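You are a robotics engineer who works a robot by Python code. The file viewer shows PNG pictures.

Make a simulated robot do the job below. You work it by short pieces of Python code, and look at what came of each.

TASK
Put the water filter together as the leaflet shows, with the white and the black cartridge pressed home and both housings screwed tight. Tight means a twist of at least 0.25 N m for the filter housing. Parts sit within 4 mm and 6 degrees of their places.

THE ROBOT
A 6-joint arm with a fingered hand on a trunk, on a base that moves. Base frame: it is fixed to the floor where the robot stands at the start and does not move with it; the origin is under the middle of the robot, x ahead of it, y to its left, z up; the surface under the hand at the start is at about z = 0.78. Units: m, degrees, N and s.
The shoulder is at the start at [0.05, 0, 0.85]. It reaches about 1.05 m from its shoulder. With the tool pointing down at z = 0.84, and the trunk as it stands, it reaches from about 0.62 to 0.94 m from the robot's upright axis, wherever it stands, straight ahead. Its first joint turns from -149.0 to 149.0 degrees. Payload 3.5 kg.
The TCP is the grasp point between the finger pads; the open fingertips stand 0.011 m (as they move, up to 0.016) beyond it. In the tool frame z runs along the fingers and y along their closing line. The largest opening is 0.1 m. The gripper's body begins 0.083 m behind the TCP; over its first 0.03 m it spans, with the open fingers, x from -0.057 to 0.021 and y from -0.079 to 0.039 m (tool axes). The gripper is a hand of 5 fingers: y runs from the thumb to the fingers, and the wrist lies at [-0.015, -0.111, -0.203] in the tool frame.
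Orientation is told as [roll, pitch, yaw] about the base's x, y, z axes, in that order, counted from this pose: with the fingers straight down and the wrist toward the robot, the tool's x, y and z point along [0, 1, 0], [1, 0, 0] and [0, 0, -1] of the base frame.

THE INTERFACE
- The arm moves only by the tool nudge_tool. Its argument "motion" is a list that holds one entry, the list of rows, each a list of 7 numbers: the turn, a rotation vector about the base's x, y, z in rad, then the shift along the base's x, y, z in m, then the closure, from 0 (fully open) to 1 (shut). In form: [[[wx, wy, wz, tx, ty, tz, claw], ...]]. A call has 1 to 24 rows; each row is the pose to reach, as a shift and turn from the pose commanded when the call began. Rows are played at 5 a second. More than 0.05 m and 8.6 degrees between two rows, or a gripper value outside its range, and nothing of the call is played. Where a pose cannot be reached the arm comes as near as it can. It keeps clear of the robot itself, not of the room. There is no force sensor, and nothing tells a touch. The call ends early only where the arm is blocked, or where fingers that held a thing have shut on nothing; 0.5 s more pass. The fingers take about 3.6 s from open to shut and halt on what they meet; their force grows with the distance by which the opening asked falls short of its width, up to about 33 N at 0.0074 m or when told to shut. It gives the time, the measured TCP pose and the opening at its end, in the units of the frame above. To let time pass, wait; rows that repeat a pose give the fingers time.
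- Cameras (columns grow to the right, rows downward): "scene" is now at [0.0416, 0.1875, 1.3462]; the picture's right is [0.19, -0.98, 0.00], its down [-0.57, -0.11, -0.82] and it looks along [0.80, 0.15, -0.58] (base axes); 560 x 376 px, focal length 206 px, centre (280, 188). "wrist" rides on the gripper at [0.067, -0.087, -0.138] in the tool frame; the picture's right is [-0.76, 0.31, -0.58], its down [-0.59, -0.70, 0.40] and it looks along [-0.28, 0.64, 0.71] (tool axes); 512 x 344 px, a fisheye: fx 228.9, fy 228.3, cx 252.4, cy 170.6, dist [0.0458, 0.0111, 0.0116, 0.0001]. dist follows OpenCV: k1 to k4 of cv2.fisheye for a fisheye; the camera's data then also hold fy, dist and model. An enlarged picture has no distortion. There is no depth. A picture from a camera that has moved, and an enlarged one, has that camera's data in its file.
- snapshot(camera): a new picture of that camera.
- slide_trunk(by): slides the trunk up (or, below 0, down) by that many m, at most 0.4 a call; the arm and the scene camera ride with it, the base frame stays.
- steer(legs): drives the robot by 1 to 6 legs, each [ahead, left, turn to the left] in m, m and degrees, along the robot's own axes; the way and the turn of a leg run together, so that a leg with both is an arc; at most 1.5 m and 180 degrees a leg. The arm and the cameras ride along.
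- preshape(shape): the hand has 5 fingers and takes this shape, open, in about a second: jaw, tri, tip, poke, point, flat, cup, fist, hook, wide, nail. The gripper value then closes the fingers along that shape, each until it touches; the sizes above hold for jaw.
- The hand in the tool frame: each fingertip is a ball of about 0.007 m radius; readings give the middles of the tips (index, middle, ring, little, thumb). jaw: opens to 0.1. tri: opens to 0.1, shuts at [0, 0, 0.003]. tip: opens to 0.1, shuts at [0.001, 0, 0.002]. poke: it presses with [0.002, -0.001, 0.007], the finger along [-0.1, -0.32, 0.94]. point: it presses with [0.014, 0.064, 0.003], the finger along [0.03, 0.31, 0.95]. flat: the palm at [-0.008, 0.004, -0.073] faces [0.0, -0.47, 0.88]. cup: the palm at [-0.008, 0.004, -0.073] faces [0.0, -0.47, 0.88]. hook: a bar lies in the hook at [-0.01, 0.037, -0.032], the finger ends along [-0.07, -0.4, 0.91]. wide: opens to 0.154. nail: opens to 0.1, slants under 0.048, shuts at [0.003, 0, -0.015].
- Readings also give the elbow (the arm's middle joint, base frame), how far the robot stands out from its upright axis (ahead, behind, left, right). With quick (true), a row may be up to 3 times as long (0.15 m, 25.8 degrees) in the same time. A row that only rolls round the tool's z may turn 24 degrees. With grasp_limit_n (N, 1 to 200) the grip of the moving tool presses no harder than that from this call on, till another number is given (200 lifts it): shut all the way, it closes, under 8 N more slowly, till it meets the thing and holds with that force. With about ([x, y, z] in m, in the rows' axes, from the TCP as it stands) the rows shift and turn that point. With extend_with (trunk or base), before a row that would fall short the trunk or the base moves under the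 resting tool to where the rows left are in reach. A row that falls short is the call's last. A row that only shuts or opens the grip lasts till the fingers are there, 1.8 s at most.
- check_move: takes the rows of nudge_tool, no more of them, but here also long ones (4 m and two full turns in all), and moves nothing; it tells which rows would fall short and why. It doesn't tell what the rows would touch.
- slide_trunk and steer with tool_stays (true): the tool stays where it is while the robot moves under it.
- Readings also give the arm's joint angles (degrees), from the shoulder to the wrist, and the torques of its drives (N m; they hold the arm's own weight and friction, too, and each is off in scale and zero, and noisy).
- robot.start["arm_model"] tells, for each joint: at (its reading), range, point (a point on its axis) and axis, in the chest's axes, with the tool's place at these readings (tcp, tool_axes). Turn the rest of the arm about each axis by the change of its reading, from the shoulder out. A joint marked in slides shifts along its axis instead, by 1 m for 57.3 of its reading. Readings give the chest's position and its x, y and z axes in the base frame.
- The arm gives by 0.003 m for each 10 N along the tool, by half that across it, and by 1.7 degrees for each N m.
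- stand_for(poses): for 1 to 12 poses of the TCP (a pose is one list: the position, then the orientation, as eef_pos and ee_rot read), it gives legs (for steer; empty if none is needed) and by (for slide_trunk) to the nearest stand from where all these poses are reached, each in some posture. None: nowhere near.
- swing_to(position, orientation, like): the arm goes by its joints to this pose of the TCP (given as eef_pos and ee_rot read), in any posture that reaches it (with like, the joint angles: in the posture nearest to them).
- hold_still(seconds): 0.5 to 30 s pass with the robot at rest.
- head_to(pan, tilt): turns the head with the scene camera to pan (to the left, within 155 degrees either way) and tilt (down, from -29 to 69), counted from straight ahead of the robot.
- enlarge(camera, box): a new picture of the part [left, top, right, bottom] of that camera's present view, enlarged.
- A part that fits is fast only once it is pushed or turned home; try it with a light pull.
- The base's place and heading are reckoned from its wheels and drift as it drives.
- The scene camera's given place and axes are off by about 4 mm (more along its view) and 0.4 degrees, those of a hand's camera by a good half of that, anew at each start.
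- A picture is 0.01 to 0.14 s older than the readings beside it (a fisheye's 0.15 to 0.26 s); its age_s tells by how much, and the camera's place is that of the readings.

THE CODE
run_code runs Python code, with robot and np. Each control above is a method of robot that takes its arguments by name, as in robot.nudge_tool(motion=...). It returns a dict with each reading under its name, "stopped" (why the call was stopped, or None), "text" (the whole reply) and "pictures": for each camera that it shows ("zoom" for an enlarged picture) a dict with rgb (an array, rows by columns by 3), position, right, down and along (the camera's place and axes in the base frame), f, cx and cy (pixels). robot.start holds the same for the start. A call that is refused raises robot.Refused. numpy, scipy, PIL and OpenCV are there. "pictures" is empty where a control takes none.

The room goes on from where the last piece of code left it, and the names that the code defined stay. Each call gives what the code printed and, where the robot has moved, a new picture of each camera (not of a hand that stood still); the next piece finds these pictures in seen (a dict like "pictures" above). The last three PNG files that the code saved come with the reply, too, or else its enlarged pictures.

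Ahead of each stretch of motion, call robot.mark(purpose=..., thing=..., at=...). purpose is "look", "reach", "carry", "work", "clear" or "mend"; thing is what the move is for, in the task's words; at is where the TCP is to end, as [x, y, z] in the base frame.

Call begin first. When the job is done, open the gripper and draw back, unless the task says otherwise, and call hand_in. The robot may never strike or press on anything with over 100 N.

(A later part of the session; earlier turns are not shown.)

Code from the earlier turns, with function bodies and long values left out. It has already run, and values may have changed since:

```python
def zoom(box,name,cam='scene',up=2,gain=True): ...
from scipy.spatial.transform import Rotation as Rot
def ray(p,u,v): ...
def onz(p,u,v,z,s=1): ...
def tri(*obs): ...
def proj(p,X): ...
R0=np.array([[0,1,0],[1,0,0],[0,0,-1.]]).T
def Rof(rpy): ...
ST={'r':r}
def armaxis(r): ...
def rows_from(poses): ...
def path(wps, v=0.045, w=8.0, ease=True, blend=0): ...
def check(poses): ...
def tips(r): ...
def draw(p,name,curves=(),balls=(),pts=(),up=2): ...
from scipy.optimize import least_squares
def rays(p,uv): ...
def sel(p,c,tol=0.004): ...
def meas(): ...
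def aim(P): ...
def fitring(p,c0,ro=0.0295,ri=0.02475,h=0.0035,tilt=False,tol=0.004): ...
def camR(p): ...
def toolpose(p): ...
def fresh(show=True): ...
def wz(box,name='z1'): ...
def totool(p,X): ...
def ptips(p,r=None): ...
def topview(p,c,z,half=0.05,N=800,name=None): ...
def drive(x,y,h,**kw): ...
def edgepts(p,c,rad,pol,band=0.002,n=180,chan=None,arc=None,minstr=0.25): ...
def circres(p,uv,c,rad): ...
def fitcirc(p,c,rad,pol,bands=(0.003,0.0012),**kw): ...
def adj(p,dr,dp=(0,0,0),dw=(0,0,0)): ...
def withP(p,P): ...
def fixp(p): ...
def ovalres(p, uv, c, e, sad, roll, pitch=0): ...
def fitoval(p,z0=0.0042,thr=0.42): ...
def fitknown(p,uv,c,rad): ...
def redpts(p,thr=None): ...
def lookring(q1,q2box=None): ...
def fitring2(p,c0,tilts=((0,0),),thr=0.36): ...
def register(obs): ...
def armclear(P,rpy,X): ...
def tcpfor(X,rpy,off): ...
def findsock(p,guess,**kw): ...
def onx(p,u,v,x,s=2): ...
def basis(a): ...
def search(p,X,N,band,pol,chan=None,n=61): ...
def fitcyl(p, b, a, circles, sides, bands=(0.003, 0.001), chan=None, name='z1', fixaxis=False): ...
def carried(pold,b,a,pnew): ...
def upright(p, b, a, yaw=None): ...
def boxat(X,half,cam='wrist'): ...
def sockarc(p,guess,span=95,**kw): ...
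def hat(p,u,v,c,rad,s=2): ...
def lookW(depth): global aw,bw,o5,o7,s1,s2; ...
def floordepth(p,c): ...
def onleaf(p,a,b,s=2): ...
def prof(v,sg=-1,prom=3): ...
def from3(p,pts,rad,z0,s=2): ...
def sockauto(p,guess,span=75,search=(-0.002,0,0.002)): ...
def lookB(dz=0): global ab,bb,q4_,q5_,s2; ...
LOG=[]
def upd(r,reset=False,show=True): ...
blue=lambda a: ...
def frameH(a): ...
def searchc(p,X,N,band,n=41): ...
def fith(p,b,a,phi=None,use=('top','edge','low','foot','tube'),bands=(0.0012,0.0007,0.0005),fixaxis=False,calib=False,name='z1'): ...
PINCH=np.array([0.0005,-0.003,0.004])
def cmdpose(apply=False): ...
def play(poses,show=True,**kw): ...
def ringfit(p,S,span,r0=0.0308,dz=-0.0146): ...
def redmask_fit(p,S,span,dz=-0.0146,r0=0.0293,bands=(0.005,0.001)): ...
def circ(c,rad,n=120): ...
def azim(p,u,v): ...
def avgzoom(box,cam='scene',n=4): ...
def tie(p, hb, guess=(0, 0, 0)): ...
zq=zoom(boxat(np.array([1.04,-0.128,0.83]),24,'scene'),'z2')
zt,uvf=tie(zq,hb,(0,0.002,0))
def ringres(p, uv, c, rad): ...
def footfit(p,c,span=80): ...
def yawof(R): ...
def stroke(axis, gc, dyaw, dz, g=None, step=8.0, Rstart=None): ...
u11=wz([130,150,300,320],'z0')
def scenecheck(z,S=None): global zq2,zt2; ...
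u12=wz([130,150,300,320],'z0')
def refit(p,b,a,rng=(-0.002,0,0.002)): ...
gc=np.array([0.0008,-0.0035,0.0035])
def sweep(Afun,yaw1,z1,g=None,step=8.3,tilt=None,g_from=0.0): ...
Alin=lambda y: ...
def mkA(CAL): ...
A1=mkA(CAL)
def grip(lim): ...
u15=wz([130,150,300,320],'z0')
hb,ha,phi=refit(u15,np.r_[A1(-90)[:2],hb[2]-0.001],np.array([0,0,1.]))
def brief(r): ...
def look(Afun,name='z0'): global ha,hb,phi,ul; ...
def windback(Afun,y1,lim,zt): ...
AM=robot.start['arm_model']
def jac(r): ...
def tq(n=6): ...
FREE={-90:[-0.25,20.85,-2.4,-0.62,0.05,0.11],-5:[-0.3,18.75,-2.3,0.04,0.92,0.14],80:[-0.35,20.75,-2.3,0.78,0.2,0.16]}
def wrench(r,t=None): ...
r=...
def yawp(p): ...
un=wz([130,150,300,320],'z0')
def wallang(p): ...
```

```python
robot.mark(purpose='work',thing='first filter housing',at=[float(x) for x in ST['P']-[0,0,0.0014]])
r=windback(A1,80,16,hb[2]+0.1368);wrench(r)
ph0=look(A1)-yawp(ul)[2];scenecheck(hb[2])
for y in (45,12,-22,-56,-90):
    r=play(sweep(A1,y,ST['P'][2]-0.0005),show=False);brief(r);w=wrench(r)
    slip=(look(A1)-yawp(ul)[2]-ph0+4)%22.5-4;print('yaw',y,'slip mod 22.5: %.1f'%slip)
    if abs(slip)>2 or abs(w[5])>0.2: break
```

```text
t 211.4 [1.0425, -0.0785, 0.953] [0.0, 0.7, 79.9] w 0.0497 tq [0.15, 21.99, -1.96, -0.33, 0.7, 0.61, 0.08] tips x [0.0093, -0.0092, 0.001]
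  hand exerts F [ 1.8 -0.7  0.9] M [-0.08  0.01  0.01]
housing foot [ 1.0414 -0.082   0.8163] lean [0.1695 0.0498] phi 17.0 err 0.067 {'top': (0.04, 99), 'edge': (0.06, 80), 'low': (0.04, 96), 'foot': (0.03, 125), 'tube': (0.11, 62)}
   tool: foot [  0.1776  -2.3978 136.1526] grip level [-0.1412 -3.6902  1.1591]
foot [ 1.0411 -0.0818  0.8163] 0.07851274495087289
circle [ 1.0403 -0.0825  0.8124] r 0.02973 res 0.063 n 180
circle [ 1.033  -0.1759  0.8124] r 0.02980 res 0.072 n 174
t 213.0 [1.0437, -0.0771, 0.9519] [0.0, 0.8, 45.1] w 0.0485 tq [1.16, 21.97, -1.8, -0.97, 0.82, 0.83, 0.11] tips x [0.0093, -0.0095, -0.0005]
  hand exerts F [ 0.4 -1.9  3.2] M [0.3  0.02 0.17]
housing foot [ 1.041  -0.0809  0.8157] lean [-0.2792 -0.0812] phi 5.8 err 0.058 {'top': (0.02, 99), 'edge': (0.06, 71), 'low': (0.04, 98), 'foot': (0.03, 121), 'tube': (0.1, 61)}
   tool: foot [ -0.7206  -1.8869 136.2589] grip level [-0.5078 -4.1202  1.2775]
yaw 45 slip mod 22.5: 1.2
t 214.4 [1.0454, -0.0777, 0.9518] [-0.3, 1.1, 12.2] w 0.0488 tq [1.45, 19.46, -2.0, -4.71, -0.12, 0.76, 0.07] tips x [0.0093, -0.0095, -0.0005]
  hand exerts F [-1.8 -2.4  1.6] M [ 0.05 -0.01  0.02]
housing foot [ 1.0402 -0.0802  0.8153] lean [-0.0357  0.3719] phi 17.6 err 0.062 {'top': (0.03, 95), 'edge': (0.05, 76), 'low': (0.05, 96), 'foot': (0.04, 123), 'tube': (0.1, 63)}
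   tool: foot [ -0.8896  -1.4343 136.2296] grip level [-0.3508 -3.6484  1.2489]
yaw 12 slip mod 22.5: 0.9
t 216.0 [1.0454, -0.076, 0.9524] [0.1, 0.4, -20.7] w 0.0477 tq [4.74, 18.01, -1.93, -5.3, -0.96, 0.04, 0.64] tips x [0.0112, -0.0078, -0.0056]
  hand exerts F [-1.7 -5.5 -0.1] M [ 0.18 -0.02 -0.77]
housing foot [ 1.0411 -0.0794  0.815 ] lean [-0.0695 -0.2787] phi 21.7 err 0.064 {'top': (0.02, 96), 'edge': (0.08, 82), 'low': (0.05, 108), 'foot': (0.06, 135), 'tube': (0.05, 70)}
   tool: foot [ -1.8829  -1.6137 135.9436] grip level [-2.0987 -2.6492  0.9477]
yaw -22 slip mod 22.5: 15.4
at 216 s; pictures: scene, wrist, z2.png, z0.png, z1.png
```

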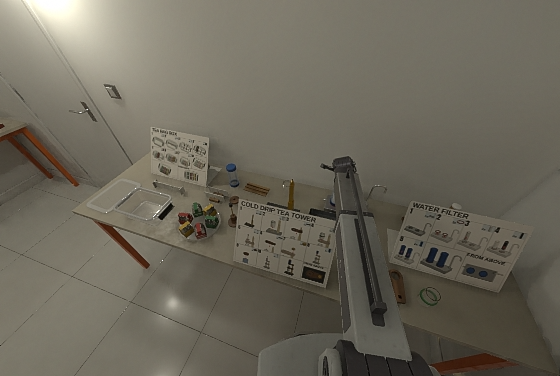

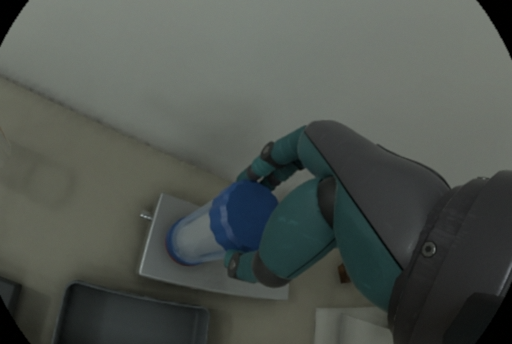

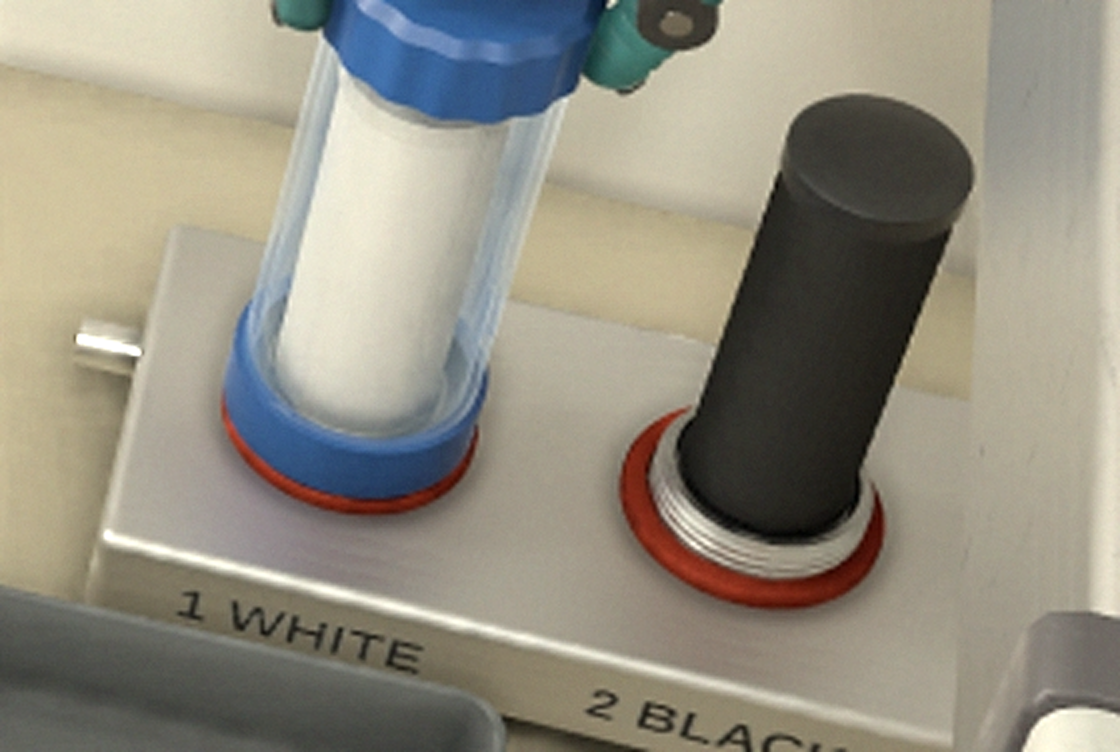

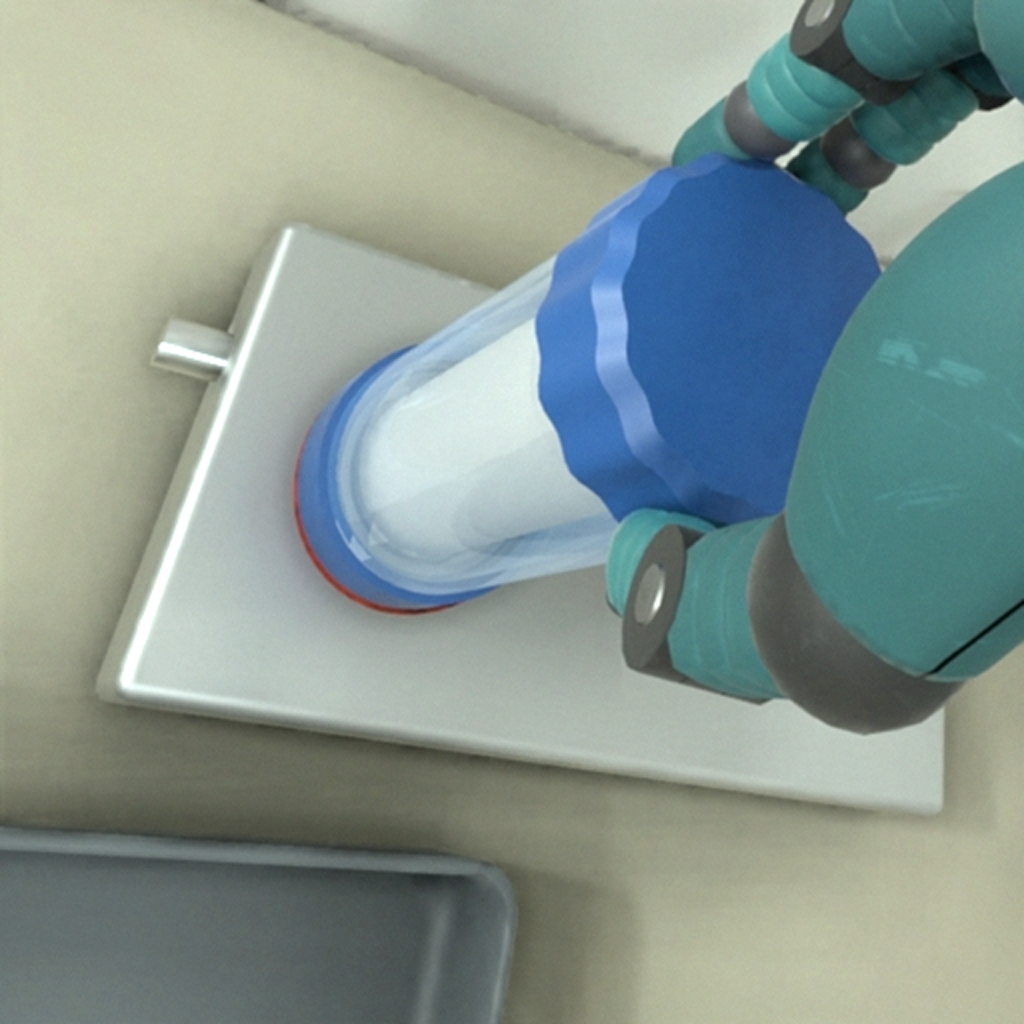

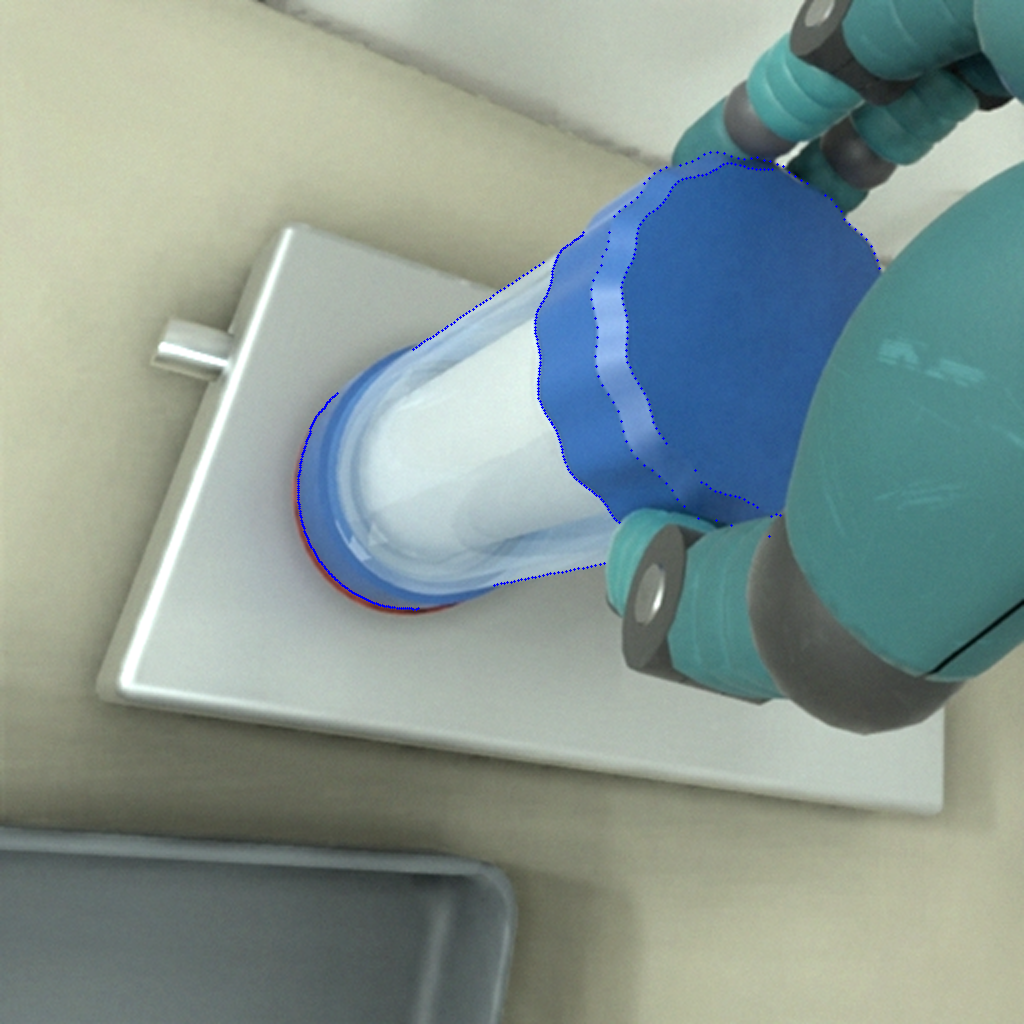

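```python
a_,b_=onz(ul,125,697,0.8105,2),onz(ul,935,808,0.8105,2);print('base front edge',a_,b_,np.degrees(np.arctan2(*(a_-b_)[:2])))
ps_=robot.snapshot(camera='scene')['pictures']['scene']
for nm,(u,v),z in [('table front-left',(148,425),0.781),('front',(700,610),0.781),('front2',(466,528),0.781),('leg foot',(296,534),0),('housing A top',(462,334),0.926),('post top',(583,360),1.068),('base front',(640,667),0.25),('base front',(640,667),0.3)]:
    print(nm,onz(ps_,u,v,z,2))
zA=zoom(boxat(np.array([1.08,0.54,0.86]),45,'scene'),'z2')
# emulate other stands by moving the target about the shoulder
def emul(stand,P,yaw):
    x0,y0,h0=ST['r']['robot x, y, heading'];Q=Rof([0,0,h0-stand[2]]);Pp=Q.apply(np.array(P)-[stand[0],stand[1],0])+[x0,y0,0]
    t=robot.check_move(motion=[rows_from([(Pp,Rof([0,0,yaw+h0-stand[2]]),1.0)])])['text'];return 'ok' if 'every row is in reach' in t else t.split('\n')[0][:110]
st=(0.28,0.085,0)
for z,ys in ((1.11,(20,35,45)),(1.075,(40,50,55)),(0.978,(60,65,70,75)),(0.962,(60,65,70,75,80,-95,-105))):
    for y in ys: print(z,y,emul(st,[1.035,-0.174,z],y))
for y in (10,25,40): print('A',y,emul(st,[1.085,0.54,0.918],y))
```

```text
base front edge [ 0.992  -0.0276  0.8105] [ 0.9725 -0.2457  0.8105] 5.1209205790750705
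table front-left [0.669  1.3186 0.781 ]
front [ 0.5378 -0.1635  0.781 ]
front2 [0.5908 0.3503 0.781 ]
leg foot [0.7166 1.2913 0.    ]
housing A top [1.0744 0.5347 0.926 ]
post top [0.8921 0.1501 1.068 ]
base front [ 0.5258 -0.1198  0.25  ]
base front [ 0.5156 -0.1139  0.3   ]
1.11 20 ok
1.11 35 ok
1.11 45 ok
1.075 40 ok
1.075 50 would fall short: row 1 (row 1: the arm would meet the robot's body; short by 0.004 m and 2.0 degrees; no clea
1.075 55 would fall short: row 1 (row 1: the arm would meet the robot's body; short by 0.012 m and 6.0 degrees; no clea
0.978 60 ok
0.978 65 ok
0.978 70 ok
0.978 75 ok
0.962 60 ok
0.962 65 ok
0.962 70 ok
0.962 75 ok
0.962 80 ok
0.962 -95 ok
0.962 -105 ok
A 10 ok
A 25 ok
A 40 ok
at 216 s; pictures: scene, wrist, z2.png
```

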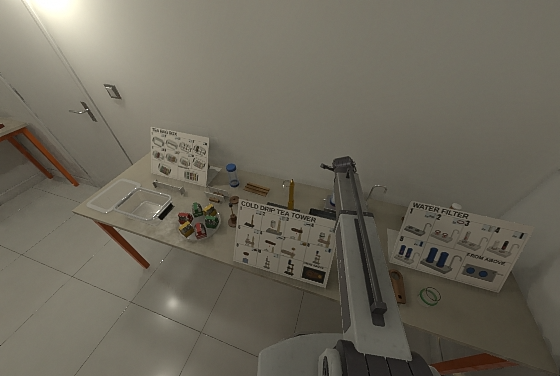

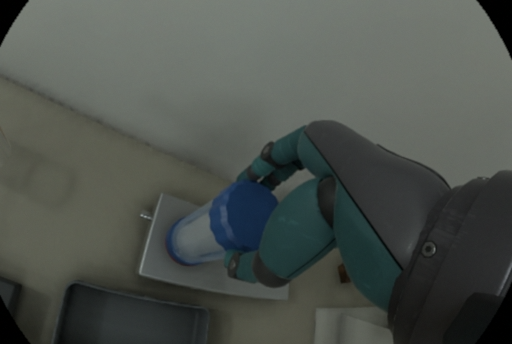

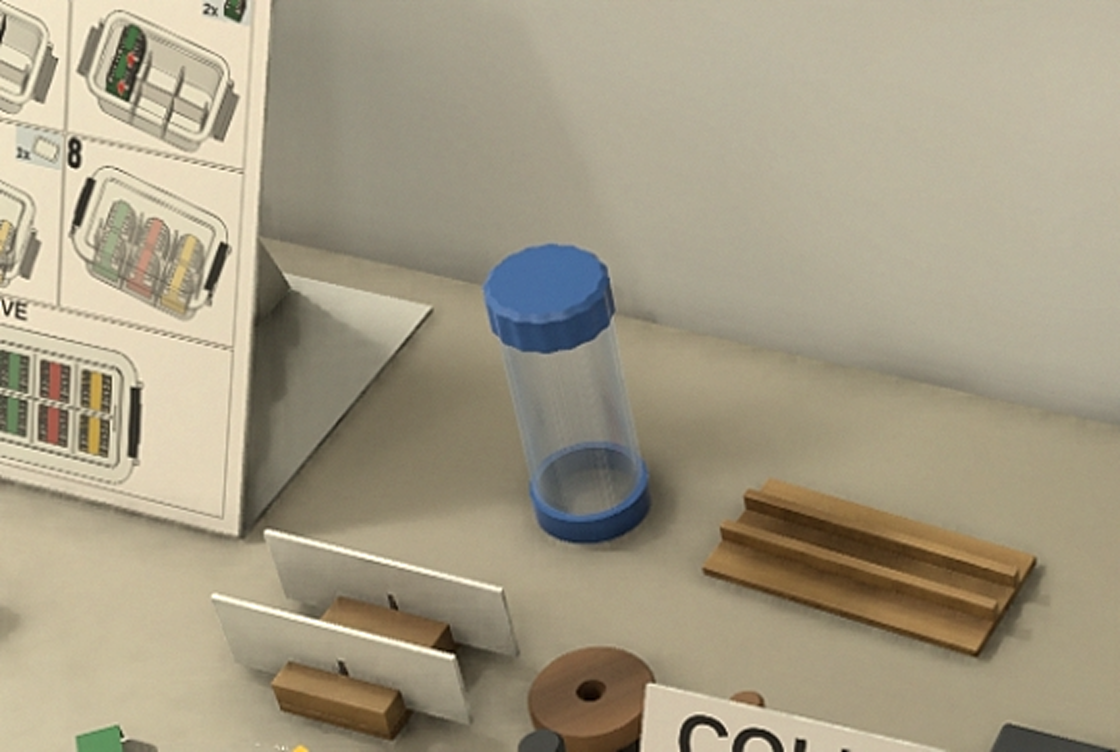

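```python
H1=hb.copy()
P=ST['P'].copy()
robot.mark(purpose='clear',thing='first filter housing',at=[1.02,-0.05,1.02])
ps=[(P,ST['R'],0.27)];g0=ST['g'];ST['g']=0.27
ps+=path([(P+[0,0,0.04],None,0.24),([1.02,-0.05,1.02],[0,0,5],0.24)],v=0.025,blend=0);ST['g']=g0
r=play(ps)
robot.mark(purpose='reach',thing='second filter housing',at=[1.075,0.535,0.92])
r=drive(0.28,0.075,13)
zA=zoom(boxat(np.array([1.075,0.535,0.86]),40,'scene'),'z1')
zF=zoom(boxat(np.array([1.04,-0.128,0.88]),45,'scene'),'z2')
```

```text
stopped None
clock 218.9
eef_pos [1.0206, -0.0502, 1.0201]
ee_rot [0.1, 0.1, 4.7]
gripper_width 0.0755
fingertips [[0.0085, 0.0446, 0.0027], [-0.0092, 0.0442, 0.0035], [-0.0224, -0.017, -0.0415], [-0.0334, -0.0154, -0.0488], [0.0002, -0.0463, 0.003]]
joint angles [9.6, 92.1, 0.0, 8.5, 1.2, -55.2, -1.7]
joint torques [0.19, 18.12, -1.92, 0.21, 0.28, 0.9, 0.21]
robot x, y, heading [0.2371, -0.1216, 13.0]
chest position [0.2352, -0.1242, 1.2006]
leg [0.086  0.1819] 0.0
stopped None
clock 220.8
eef_pos [1.0651, 0.1426, 1.0195]
ee_rot [0.0, 0.0, 4.7]
gripper_width 0.0755
fingertips [[0.0085, 0.0446, 0.0027], [-0.0092, 0.0442, 0.0035], [-0.0224, -0.017, -0.0415], [-0.0334, -0.0154, -0.0488], [0.0002, -0.0463, 0.003]]
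joint angles [9.5, 92.1, 0.0, 8.5, 1.1, -55.1, -1.7]
joint torques [-0.33, 18.41, -2.02, -0.28, 0.16, 0.94, 0.11]
robot x, y, heading [0.278, 0.0659, 12.9]
chest position [0.2799, 0.0692, 1.201]
cmd [1.061  0.1361 1.02  ] [0.  0.  4.9]
at 221 s; pictures: scene, wrist, z1.png, z2.png
```

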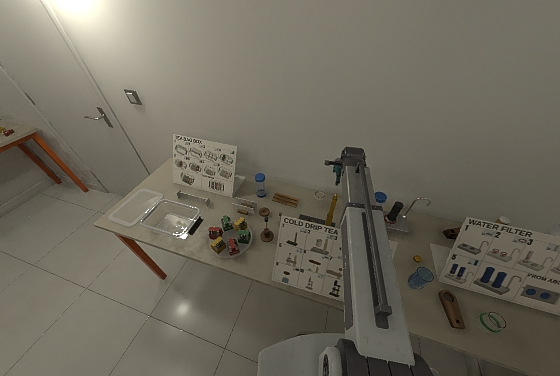

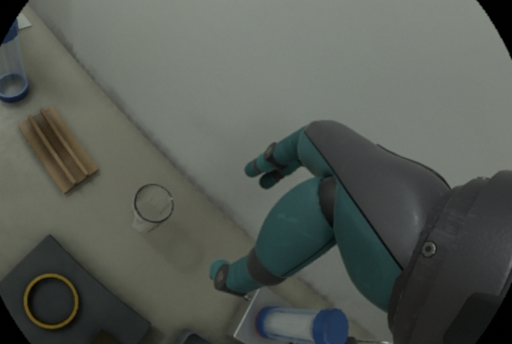

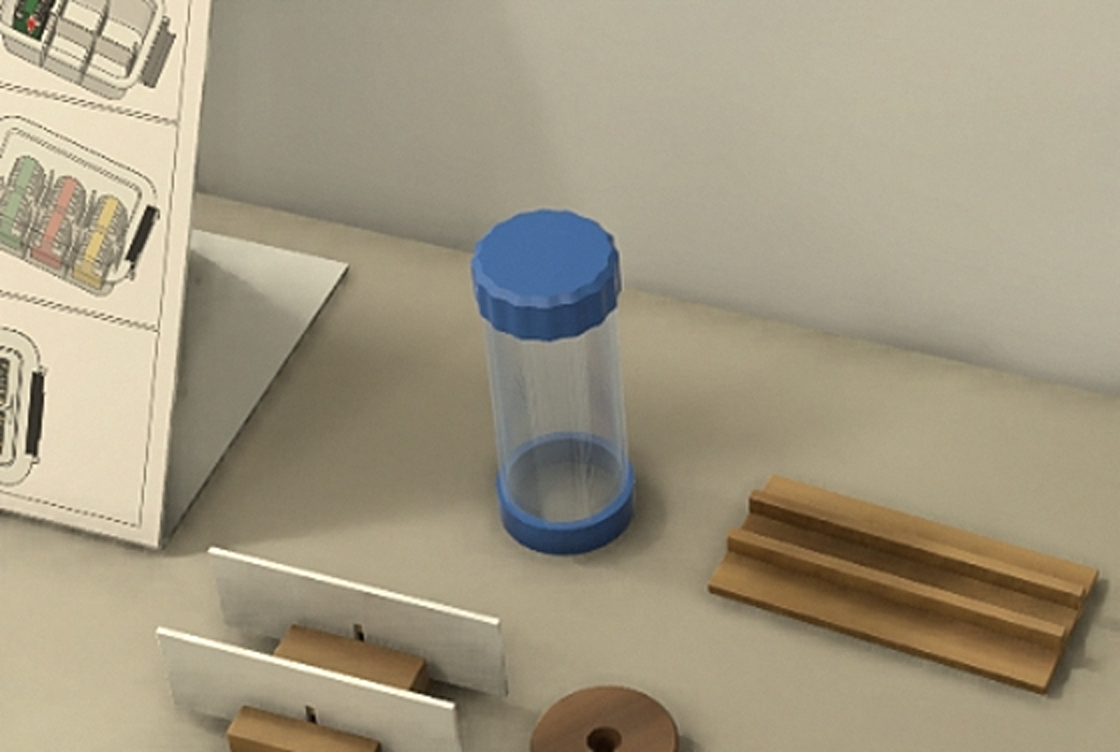

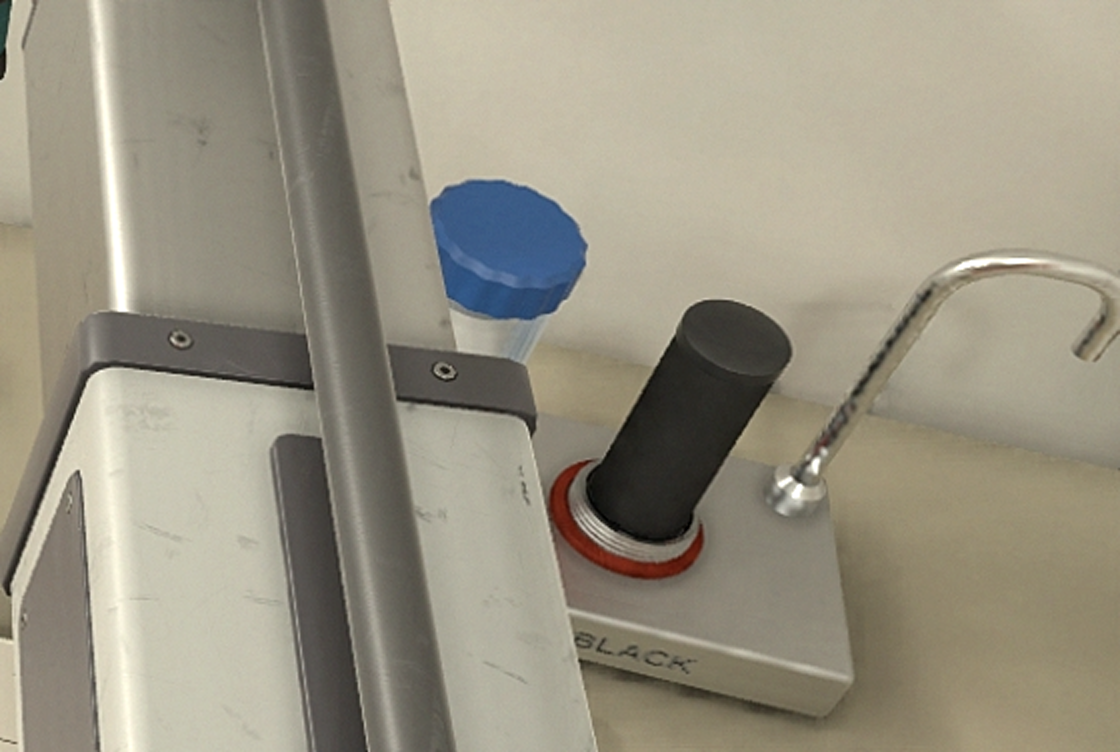

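```python
cmdpose()
SH=zt['position']-zq['position']
def tied(p): q=dict(p);q['position']=p['position']+SH;return q
print(zA['position'],zF['position'],robot.snapshot(camera='scene')['pictures']['scene']['position'],zq['position'])
zA=tied(zoom(boxat(np.array([1.075,0.535,0.86]),40,'scene'),'z1'))
zF=tied(zoom(boxat(np.array([1.04,-0.128,0.88]),45,'scene'),'z2'))
g=onz(zA,546,253,0.9265,2);print('top',g)
fA,_=footfit(zA,np.r_[g[:2],0.782])
print('black top',onz(zF,737,338,0.930,2),'housing1 top',onz(zF,509,227,0.9595,2))
g2=onz(zF,627,516,0.8123,2);k2=redmask_fit(zF,np.r_[g2[:2],0.827],100)
print('rack/leaflet',onz(zA,162,545,0.782,2),onz(zA,348,264,0.782,2))
```

```text
commanded [1.0651 0.1421 1.02  ] tracked [1.061  0.1361 1.02  ]
[0.2777 0.2434 1.6818] [0.2777 0.2434 1.6818] [0.2777 0.2434 1.6818] [0.2337 0.0496 1.6819]
top [1.0844 0.5381 0.9265]
foot [1.0833 0.5383 0.782 ] 0.08325472813696354
black top [ 1.0351 -0.1747  0.93  ] housing1 top [ 1.0462 -0.0817  0.9595]
circle [ 1.0345 -0.1751  0.8124] r 0.02964 res 0.152 n 180
rack/leaflet [1.0219 0.7001 0.782 ] [1.2096 0.6833 0.782 ]
at 221 s; pictures: scene, wrist, z1.png, z2.png
```

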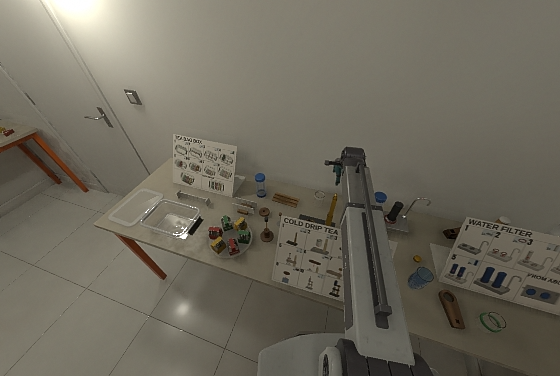

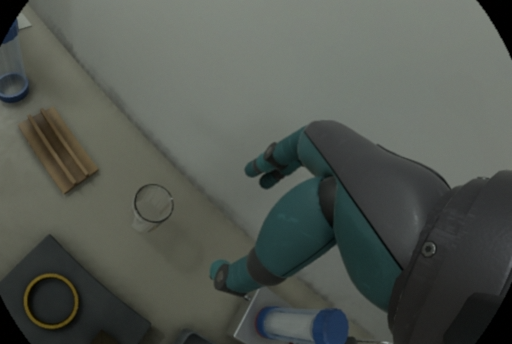

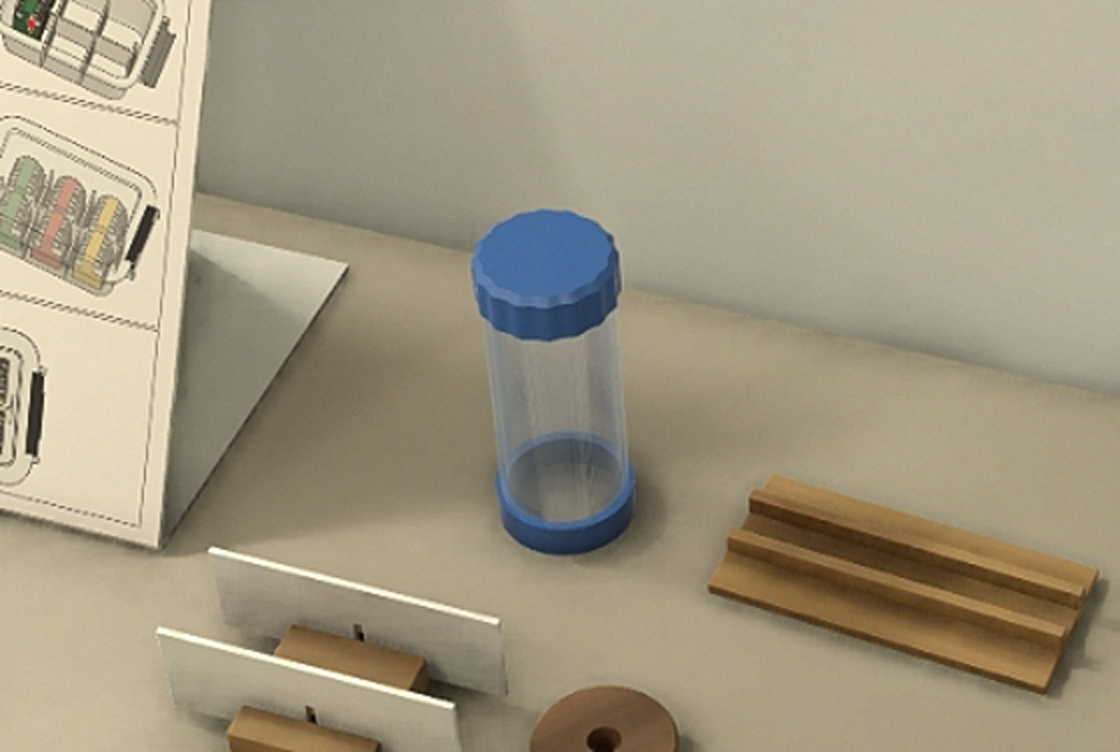

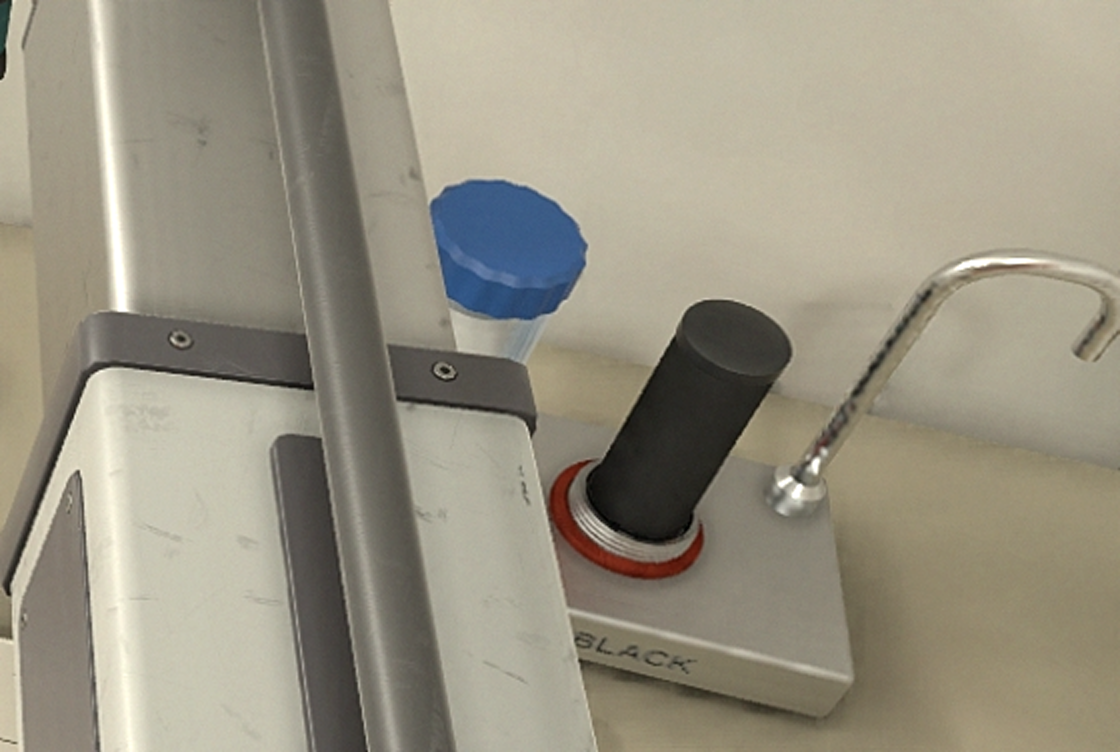

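```python
cmdpose(True)
T=tcpfor([1.0838,0.5382,0.782+0.1345+0.032],[0,0,28],PINCH)
robot.mark(purpose='reach',thing='second filter housing',at=[float(T[0]),float(T[1]),0.9205])
ps=path([([1.072,0.32,1.015],[0,0,15],0.24),([1.084,0.52,0.985],[0,0,27],0.24),(T,[0,0,28],0.24)],v=0.04,blend=1);ps.append(ps[-1])
r=play(ps);cmdpose()
ua=wz([130,150,300,320],'z0')
hb,ha,phi=refit(ua,np.array([1.0838,0.5382,0.782]),np.array([0,0,1.]),rng=(-0.004,-0.002,0,0.002,0.004))
```

```text
commanded [1.0651 0.1421 1.02  ] tracked [1.061  0.1361 1.02  ]
stopped None
clock 223.8
eef_pos [1.0872, 0.5386, 0.9549]
ee_rot [0.2, 0.0, 27.9]
gripper_width 0.0755
fingertips [[0.0085, 0.0446, 0.0027], [-0.0092, 0.0442, 0.0035], [-0.0224, -0.017, -0.0415], [-0.0334, -0.0154, -0.0488], [0.0002, -0.0463, 0.003]]
joint angles [-17.5, 86.8, 0.0, 16.9, -1.7, -49.8, 3.4]
joint torques [0.04, 21.94, -1.67, -2.86, 0.25, 1.06, 0.09]
robot x, y, heading [0.2779, 0.0654, 12.9]
chest position [0.2798, 0.0693, 1.201]
commanded [1.0868 0.5392 0.9525] tracked [1.0867 0.5392 0.9525]
housing foot [1.086  0.5414 0.7779] lean [ 0.0534 -0.1006] phi 17.6 err 0.069 {'top': (0.03, 128), 'edge': (0.07, 135), 'low': (0.04, 140), 'foot': (0.05, 130), 'tube': (0.06, 79)}
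   tool: foot [  1.5555   0.5958 174.5789] grip level [ 1.8388  0.493  39.5793]
at 224 s; pictures: scene, wrist, z0.png, z1.png
```

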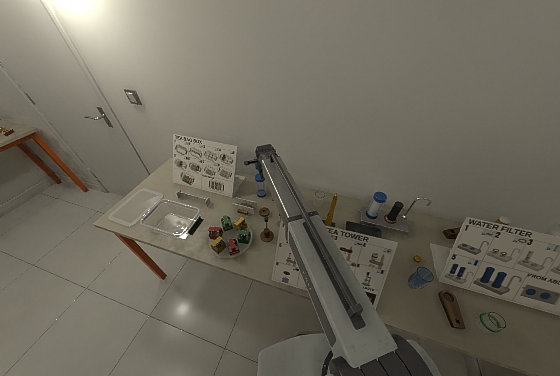

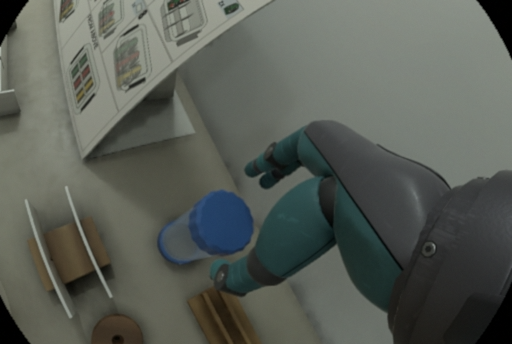

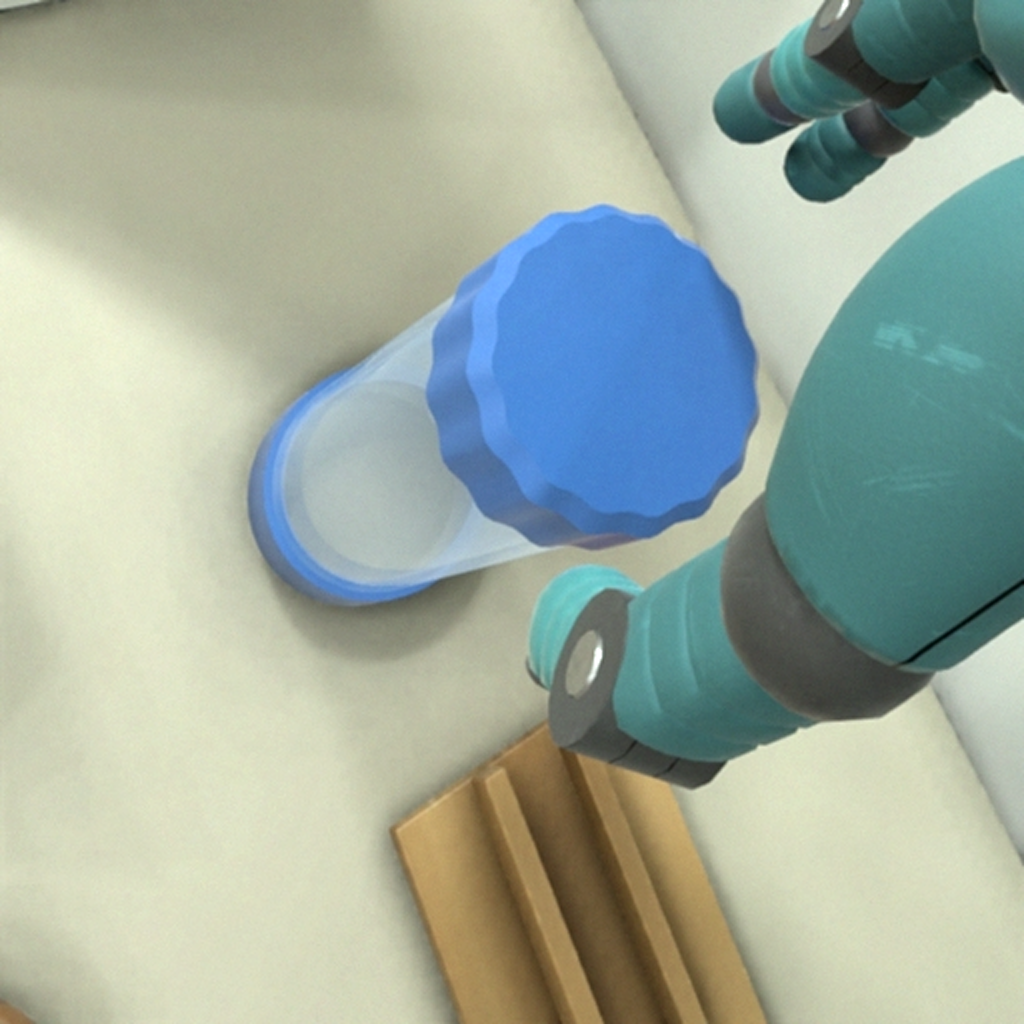

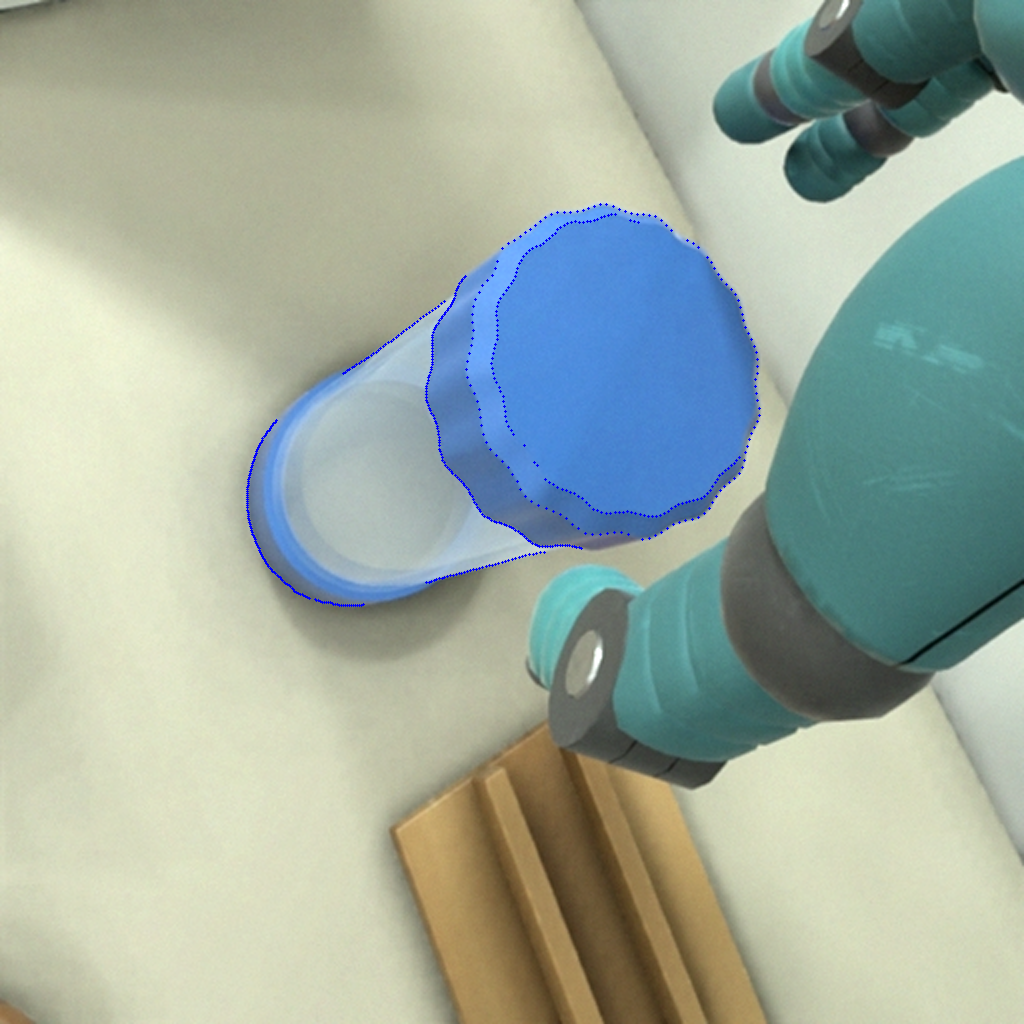

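```python
T=tcpfor([1.0860,0.5411,0.779+0.1345],[0,0,28],gc)
ps=path([(T+[0,0,0.02],None,0.27),(T,None,0.31)],v=0.012);ps.append((T,ps[-1][1],1.0))
r=play(ps,grasp_limit_n=16)
ub=wz([130,150,300,320],'z0')
hb,ha,phi=refit(ub,hb,np.array([0,0,1.]))
```

```text
stopped None
clock 226.7
eef_pos [1.0881, 0.5414, 0.9169]
ee_rot [0.2, 0.1, 27.9]
gripper_width 0.0505
fingertips [[0.0096, 0.0313, 0.0039], [-0.0085, 0.0324, 0.0033], [-0.0236, -0.017, -0.0455], [-0.0318, -0.0173, -0.0544], [-0.0001, -0.0348, 0.0025]]
joint angles [-17.6, 84.2, 0.0, 17.3, -1.9, -47.3, 3.6]
joint torques [-0.54, 21.97, -1.89, -3.62, 0.14, 0.82, 0.16]
robot x, y, heading [0.2779, 0.0654, 12.9]
chest position [0.2798, 0.0693, 1.201]
housing foot [1.0857 0.5414 0.7785] lean [0.1007 0.0352] phi 17.3 err 0.058 {'top': (0.03, 98), 'edge': (0.07, 79), 'low': (0.05, 98), 'foot': (0.04, 135), 'tube': (0.06, 67)}
   tool: foot [  0.4405  -3.3288 138.4653] grip level [ 1.1277 -3.3275  3.4671]
at 227 s; pictures: scene, wrist, z0.png, z1.png
```

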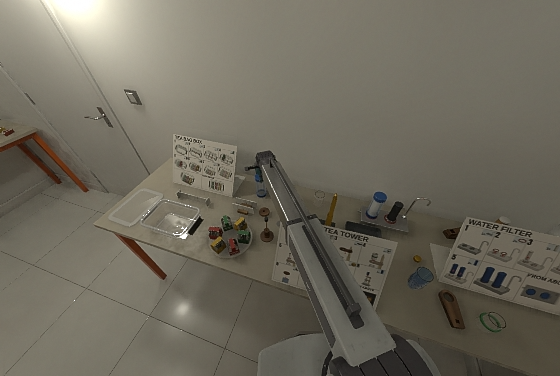

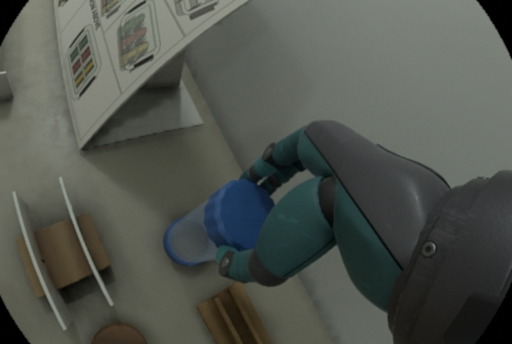

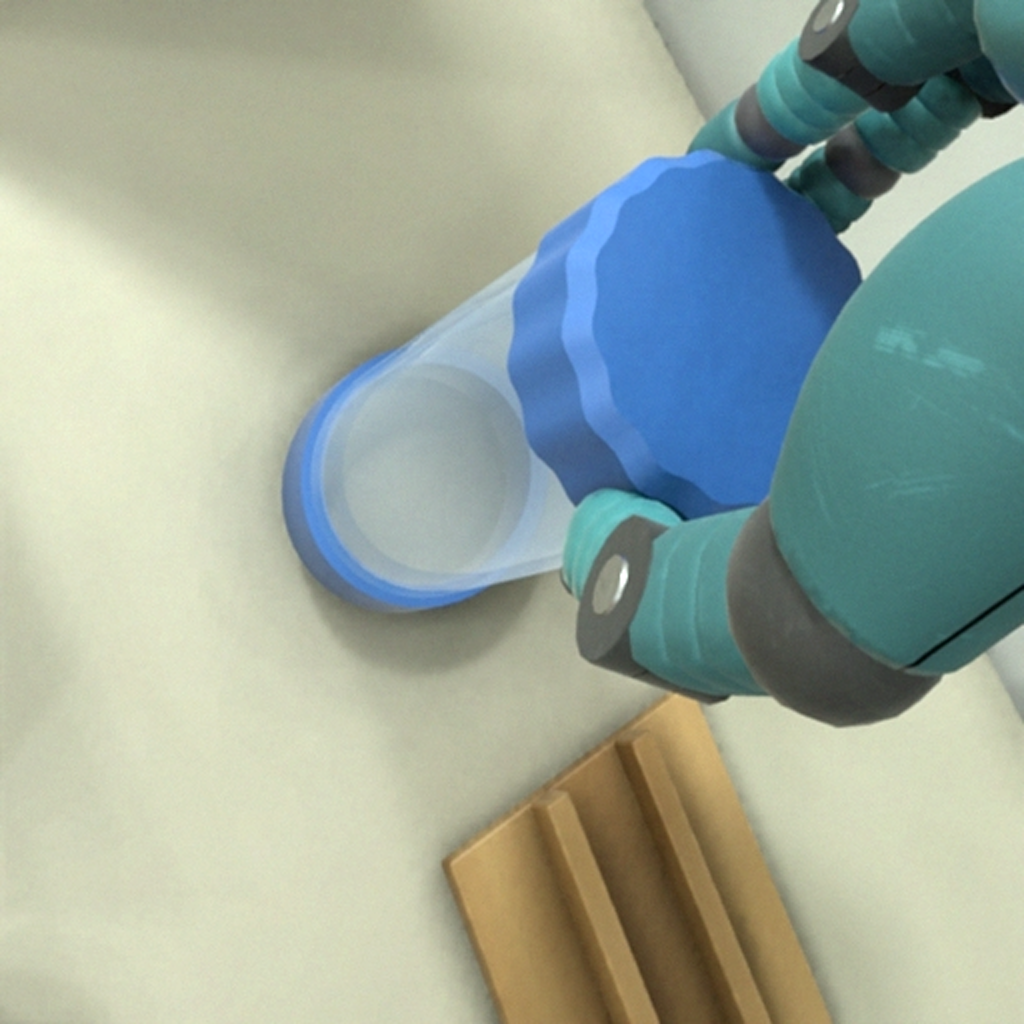

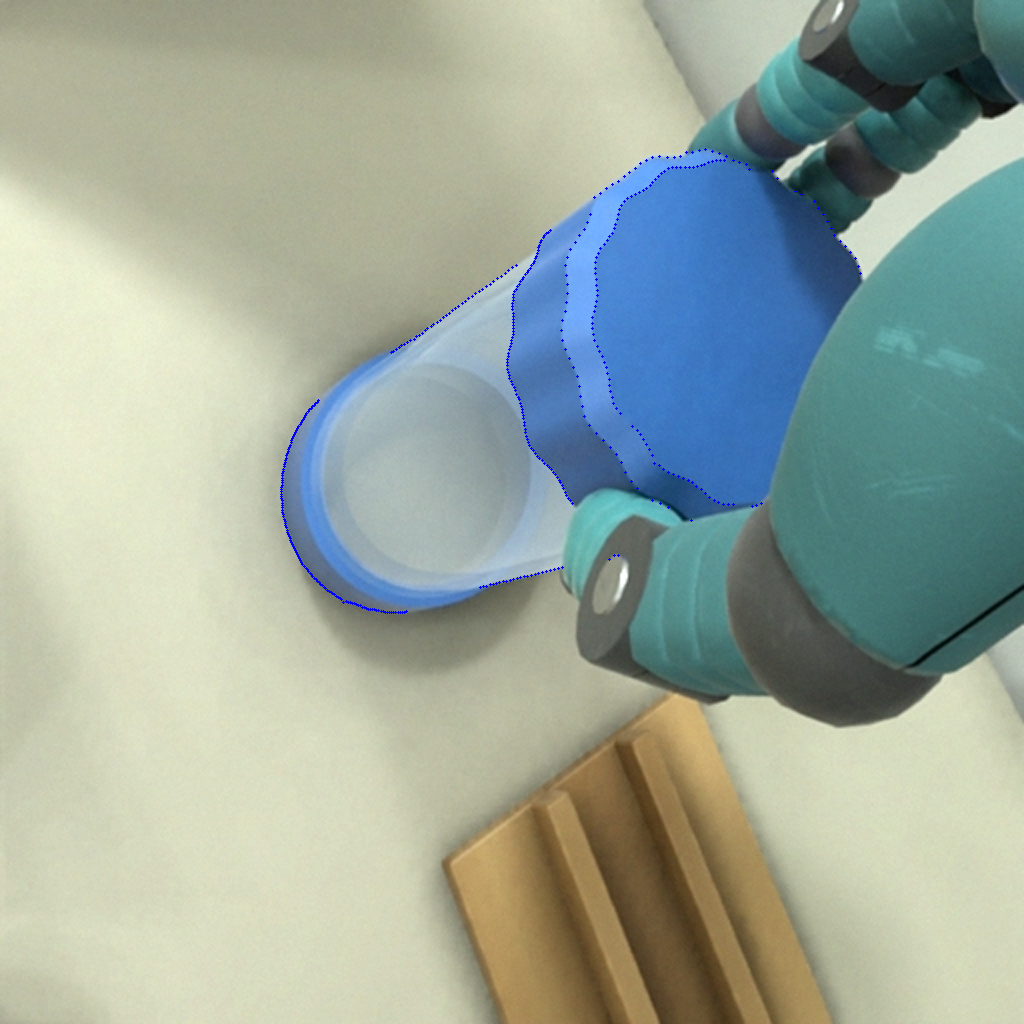

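```python
bt=np.array([1.0345,-0.1755,0.930])
Rg,off=upright(ub,hb,ha,38)
T=bt+[0,0,0.012]-off
P=ST['P'].copy()
ps=path([(P+[0,0,0.04],None,None),([1.072,0.38,1.11],[0,0,30],None),([1.06,0.2,1.127],[0,0,32],None),(np.r_[T[:2]+[0.001,0.015],1.127],Rg,None),(np.r_[T[:2],1.118],Rg,None),(T,Rg,None)],v=0.038,blend=1)
ps.append(ps[-1]);check(ps);print(len(ps),[p[0].round(3) for p in ps[-8:]])
robot.mark(purpose='carry',thing='second filter housing',at=[float(T[0]),float(T[1]),0.963])
```

```text
every row is in reach
fingertips at the last pose, as now bent (base frame): [[1.057, -0.148, 1.077], [1.069, -0.162, 1.077], [1.038, -0.204, 1.127], [1.044, -0.21, 1.135], [1.01, -0.196, 1.078]]
25 [array([ 1.048, -0.009,  1.127]), array([ 1.045, -0.046,  1.127]), array([ 1.043, -0.084,  1.127]), array([ 1.041, -0.121,  1.127]), array([ 1.039, -0.153,  1.12 ]), array([ 1.038, -0.17 ,  1.101]), array([ 1.038, -0.174,  1.08 ]), array([ 1.038, -0.174,  1.08 ])]
at 227 s; pictures: scene, wrist
```

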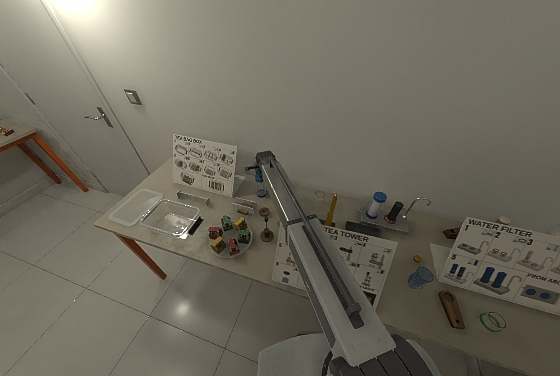

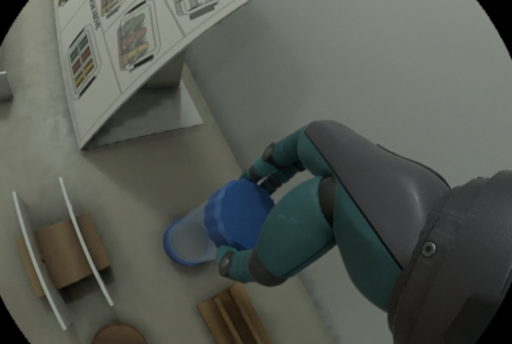

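```python
ps=path([(P+[0,0,0.04],None,None),([1.072,0.38,1.11],[0,0,30],None),([1.06,0.2,1.127],[0,0,32],None),(np.r_[T[:2]+[0.001,0.015],1.127],Rg,None),(np.r_[T[:2],1.118],Rg,None),(T+[0,0,0.003],Rg,None)],v=0.042,blend=1)
ps+=[(T,Rg,1.0)]*2;print(len(ps))
r=play(ps)
uc=wz([130,150,300,320],'z0')
b,a=carried(ub,hb,ha,uc)
hb,ha,phi=refit(uc,b,a)
ud=wz(boxat(bt-[0,0,0.03],45),'z1')
zF=tied(zoom(boxat(np.array([1.04,-0.14,0.93]),48,'scene'),'z2'))
```

```text
24
stopped None
clock 232.4
eef_pos [1.0378, -0.1752, 1.0808]
ee_rot [-0.1, -0.3, 38.0]
gripper_width 0.0499
fingertips [[0.0096, 0.0313, 0.0039], [-0.0086, 0.0307, 0.0034], [-0.0226, -0.0189, -0.0547], [-0.0318, -0.0171, -0.0615], [0.0011, -0.0353, 0.0022]]
joint angles [40.9, 96.7, 0.0, 13.7, 34.0, -81.1, -66.7]
joint torques [-0.15, 21.1, -1.96, 2.23, 0.9, 0.35, 0.16]
robot x, y, heading [0.2779, 0.0654, 12.9]
chest position [0.2791, 0.0681, 1.1994]
housing foot [ 1.0361 -0.1746  0.9414] lean [-0.815  -0.3423] phi 4.2 err 0.063 {'top': (0.03, 102), 'edge': (0.05, 77), 'low': (0.05, 98), 'foot': (0.06, 139), 'tube': (0.06, 67)}
   tool: foot [  1.0568  -2.1439 139.0606] grip level [ 1.4293 -3.4807  4.0677]
at 232 s; pictures: scene, wrist, z0.png, z1.png, z2.png
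```

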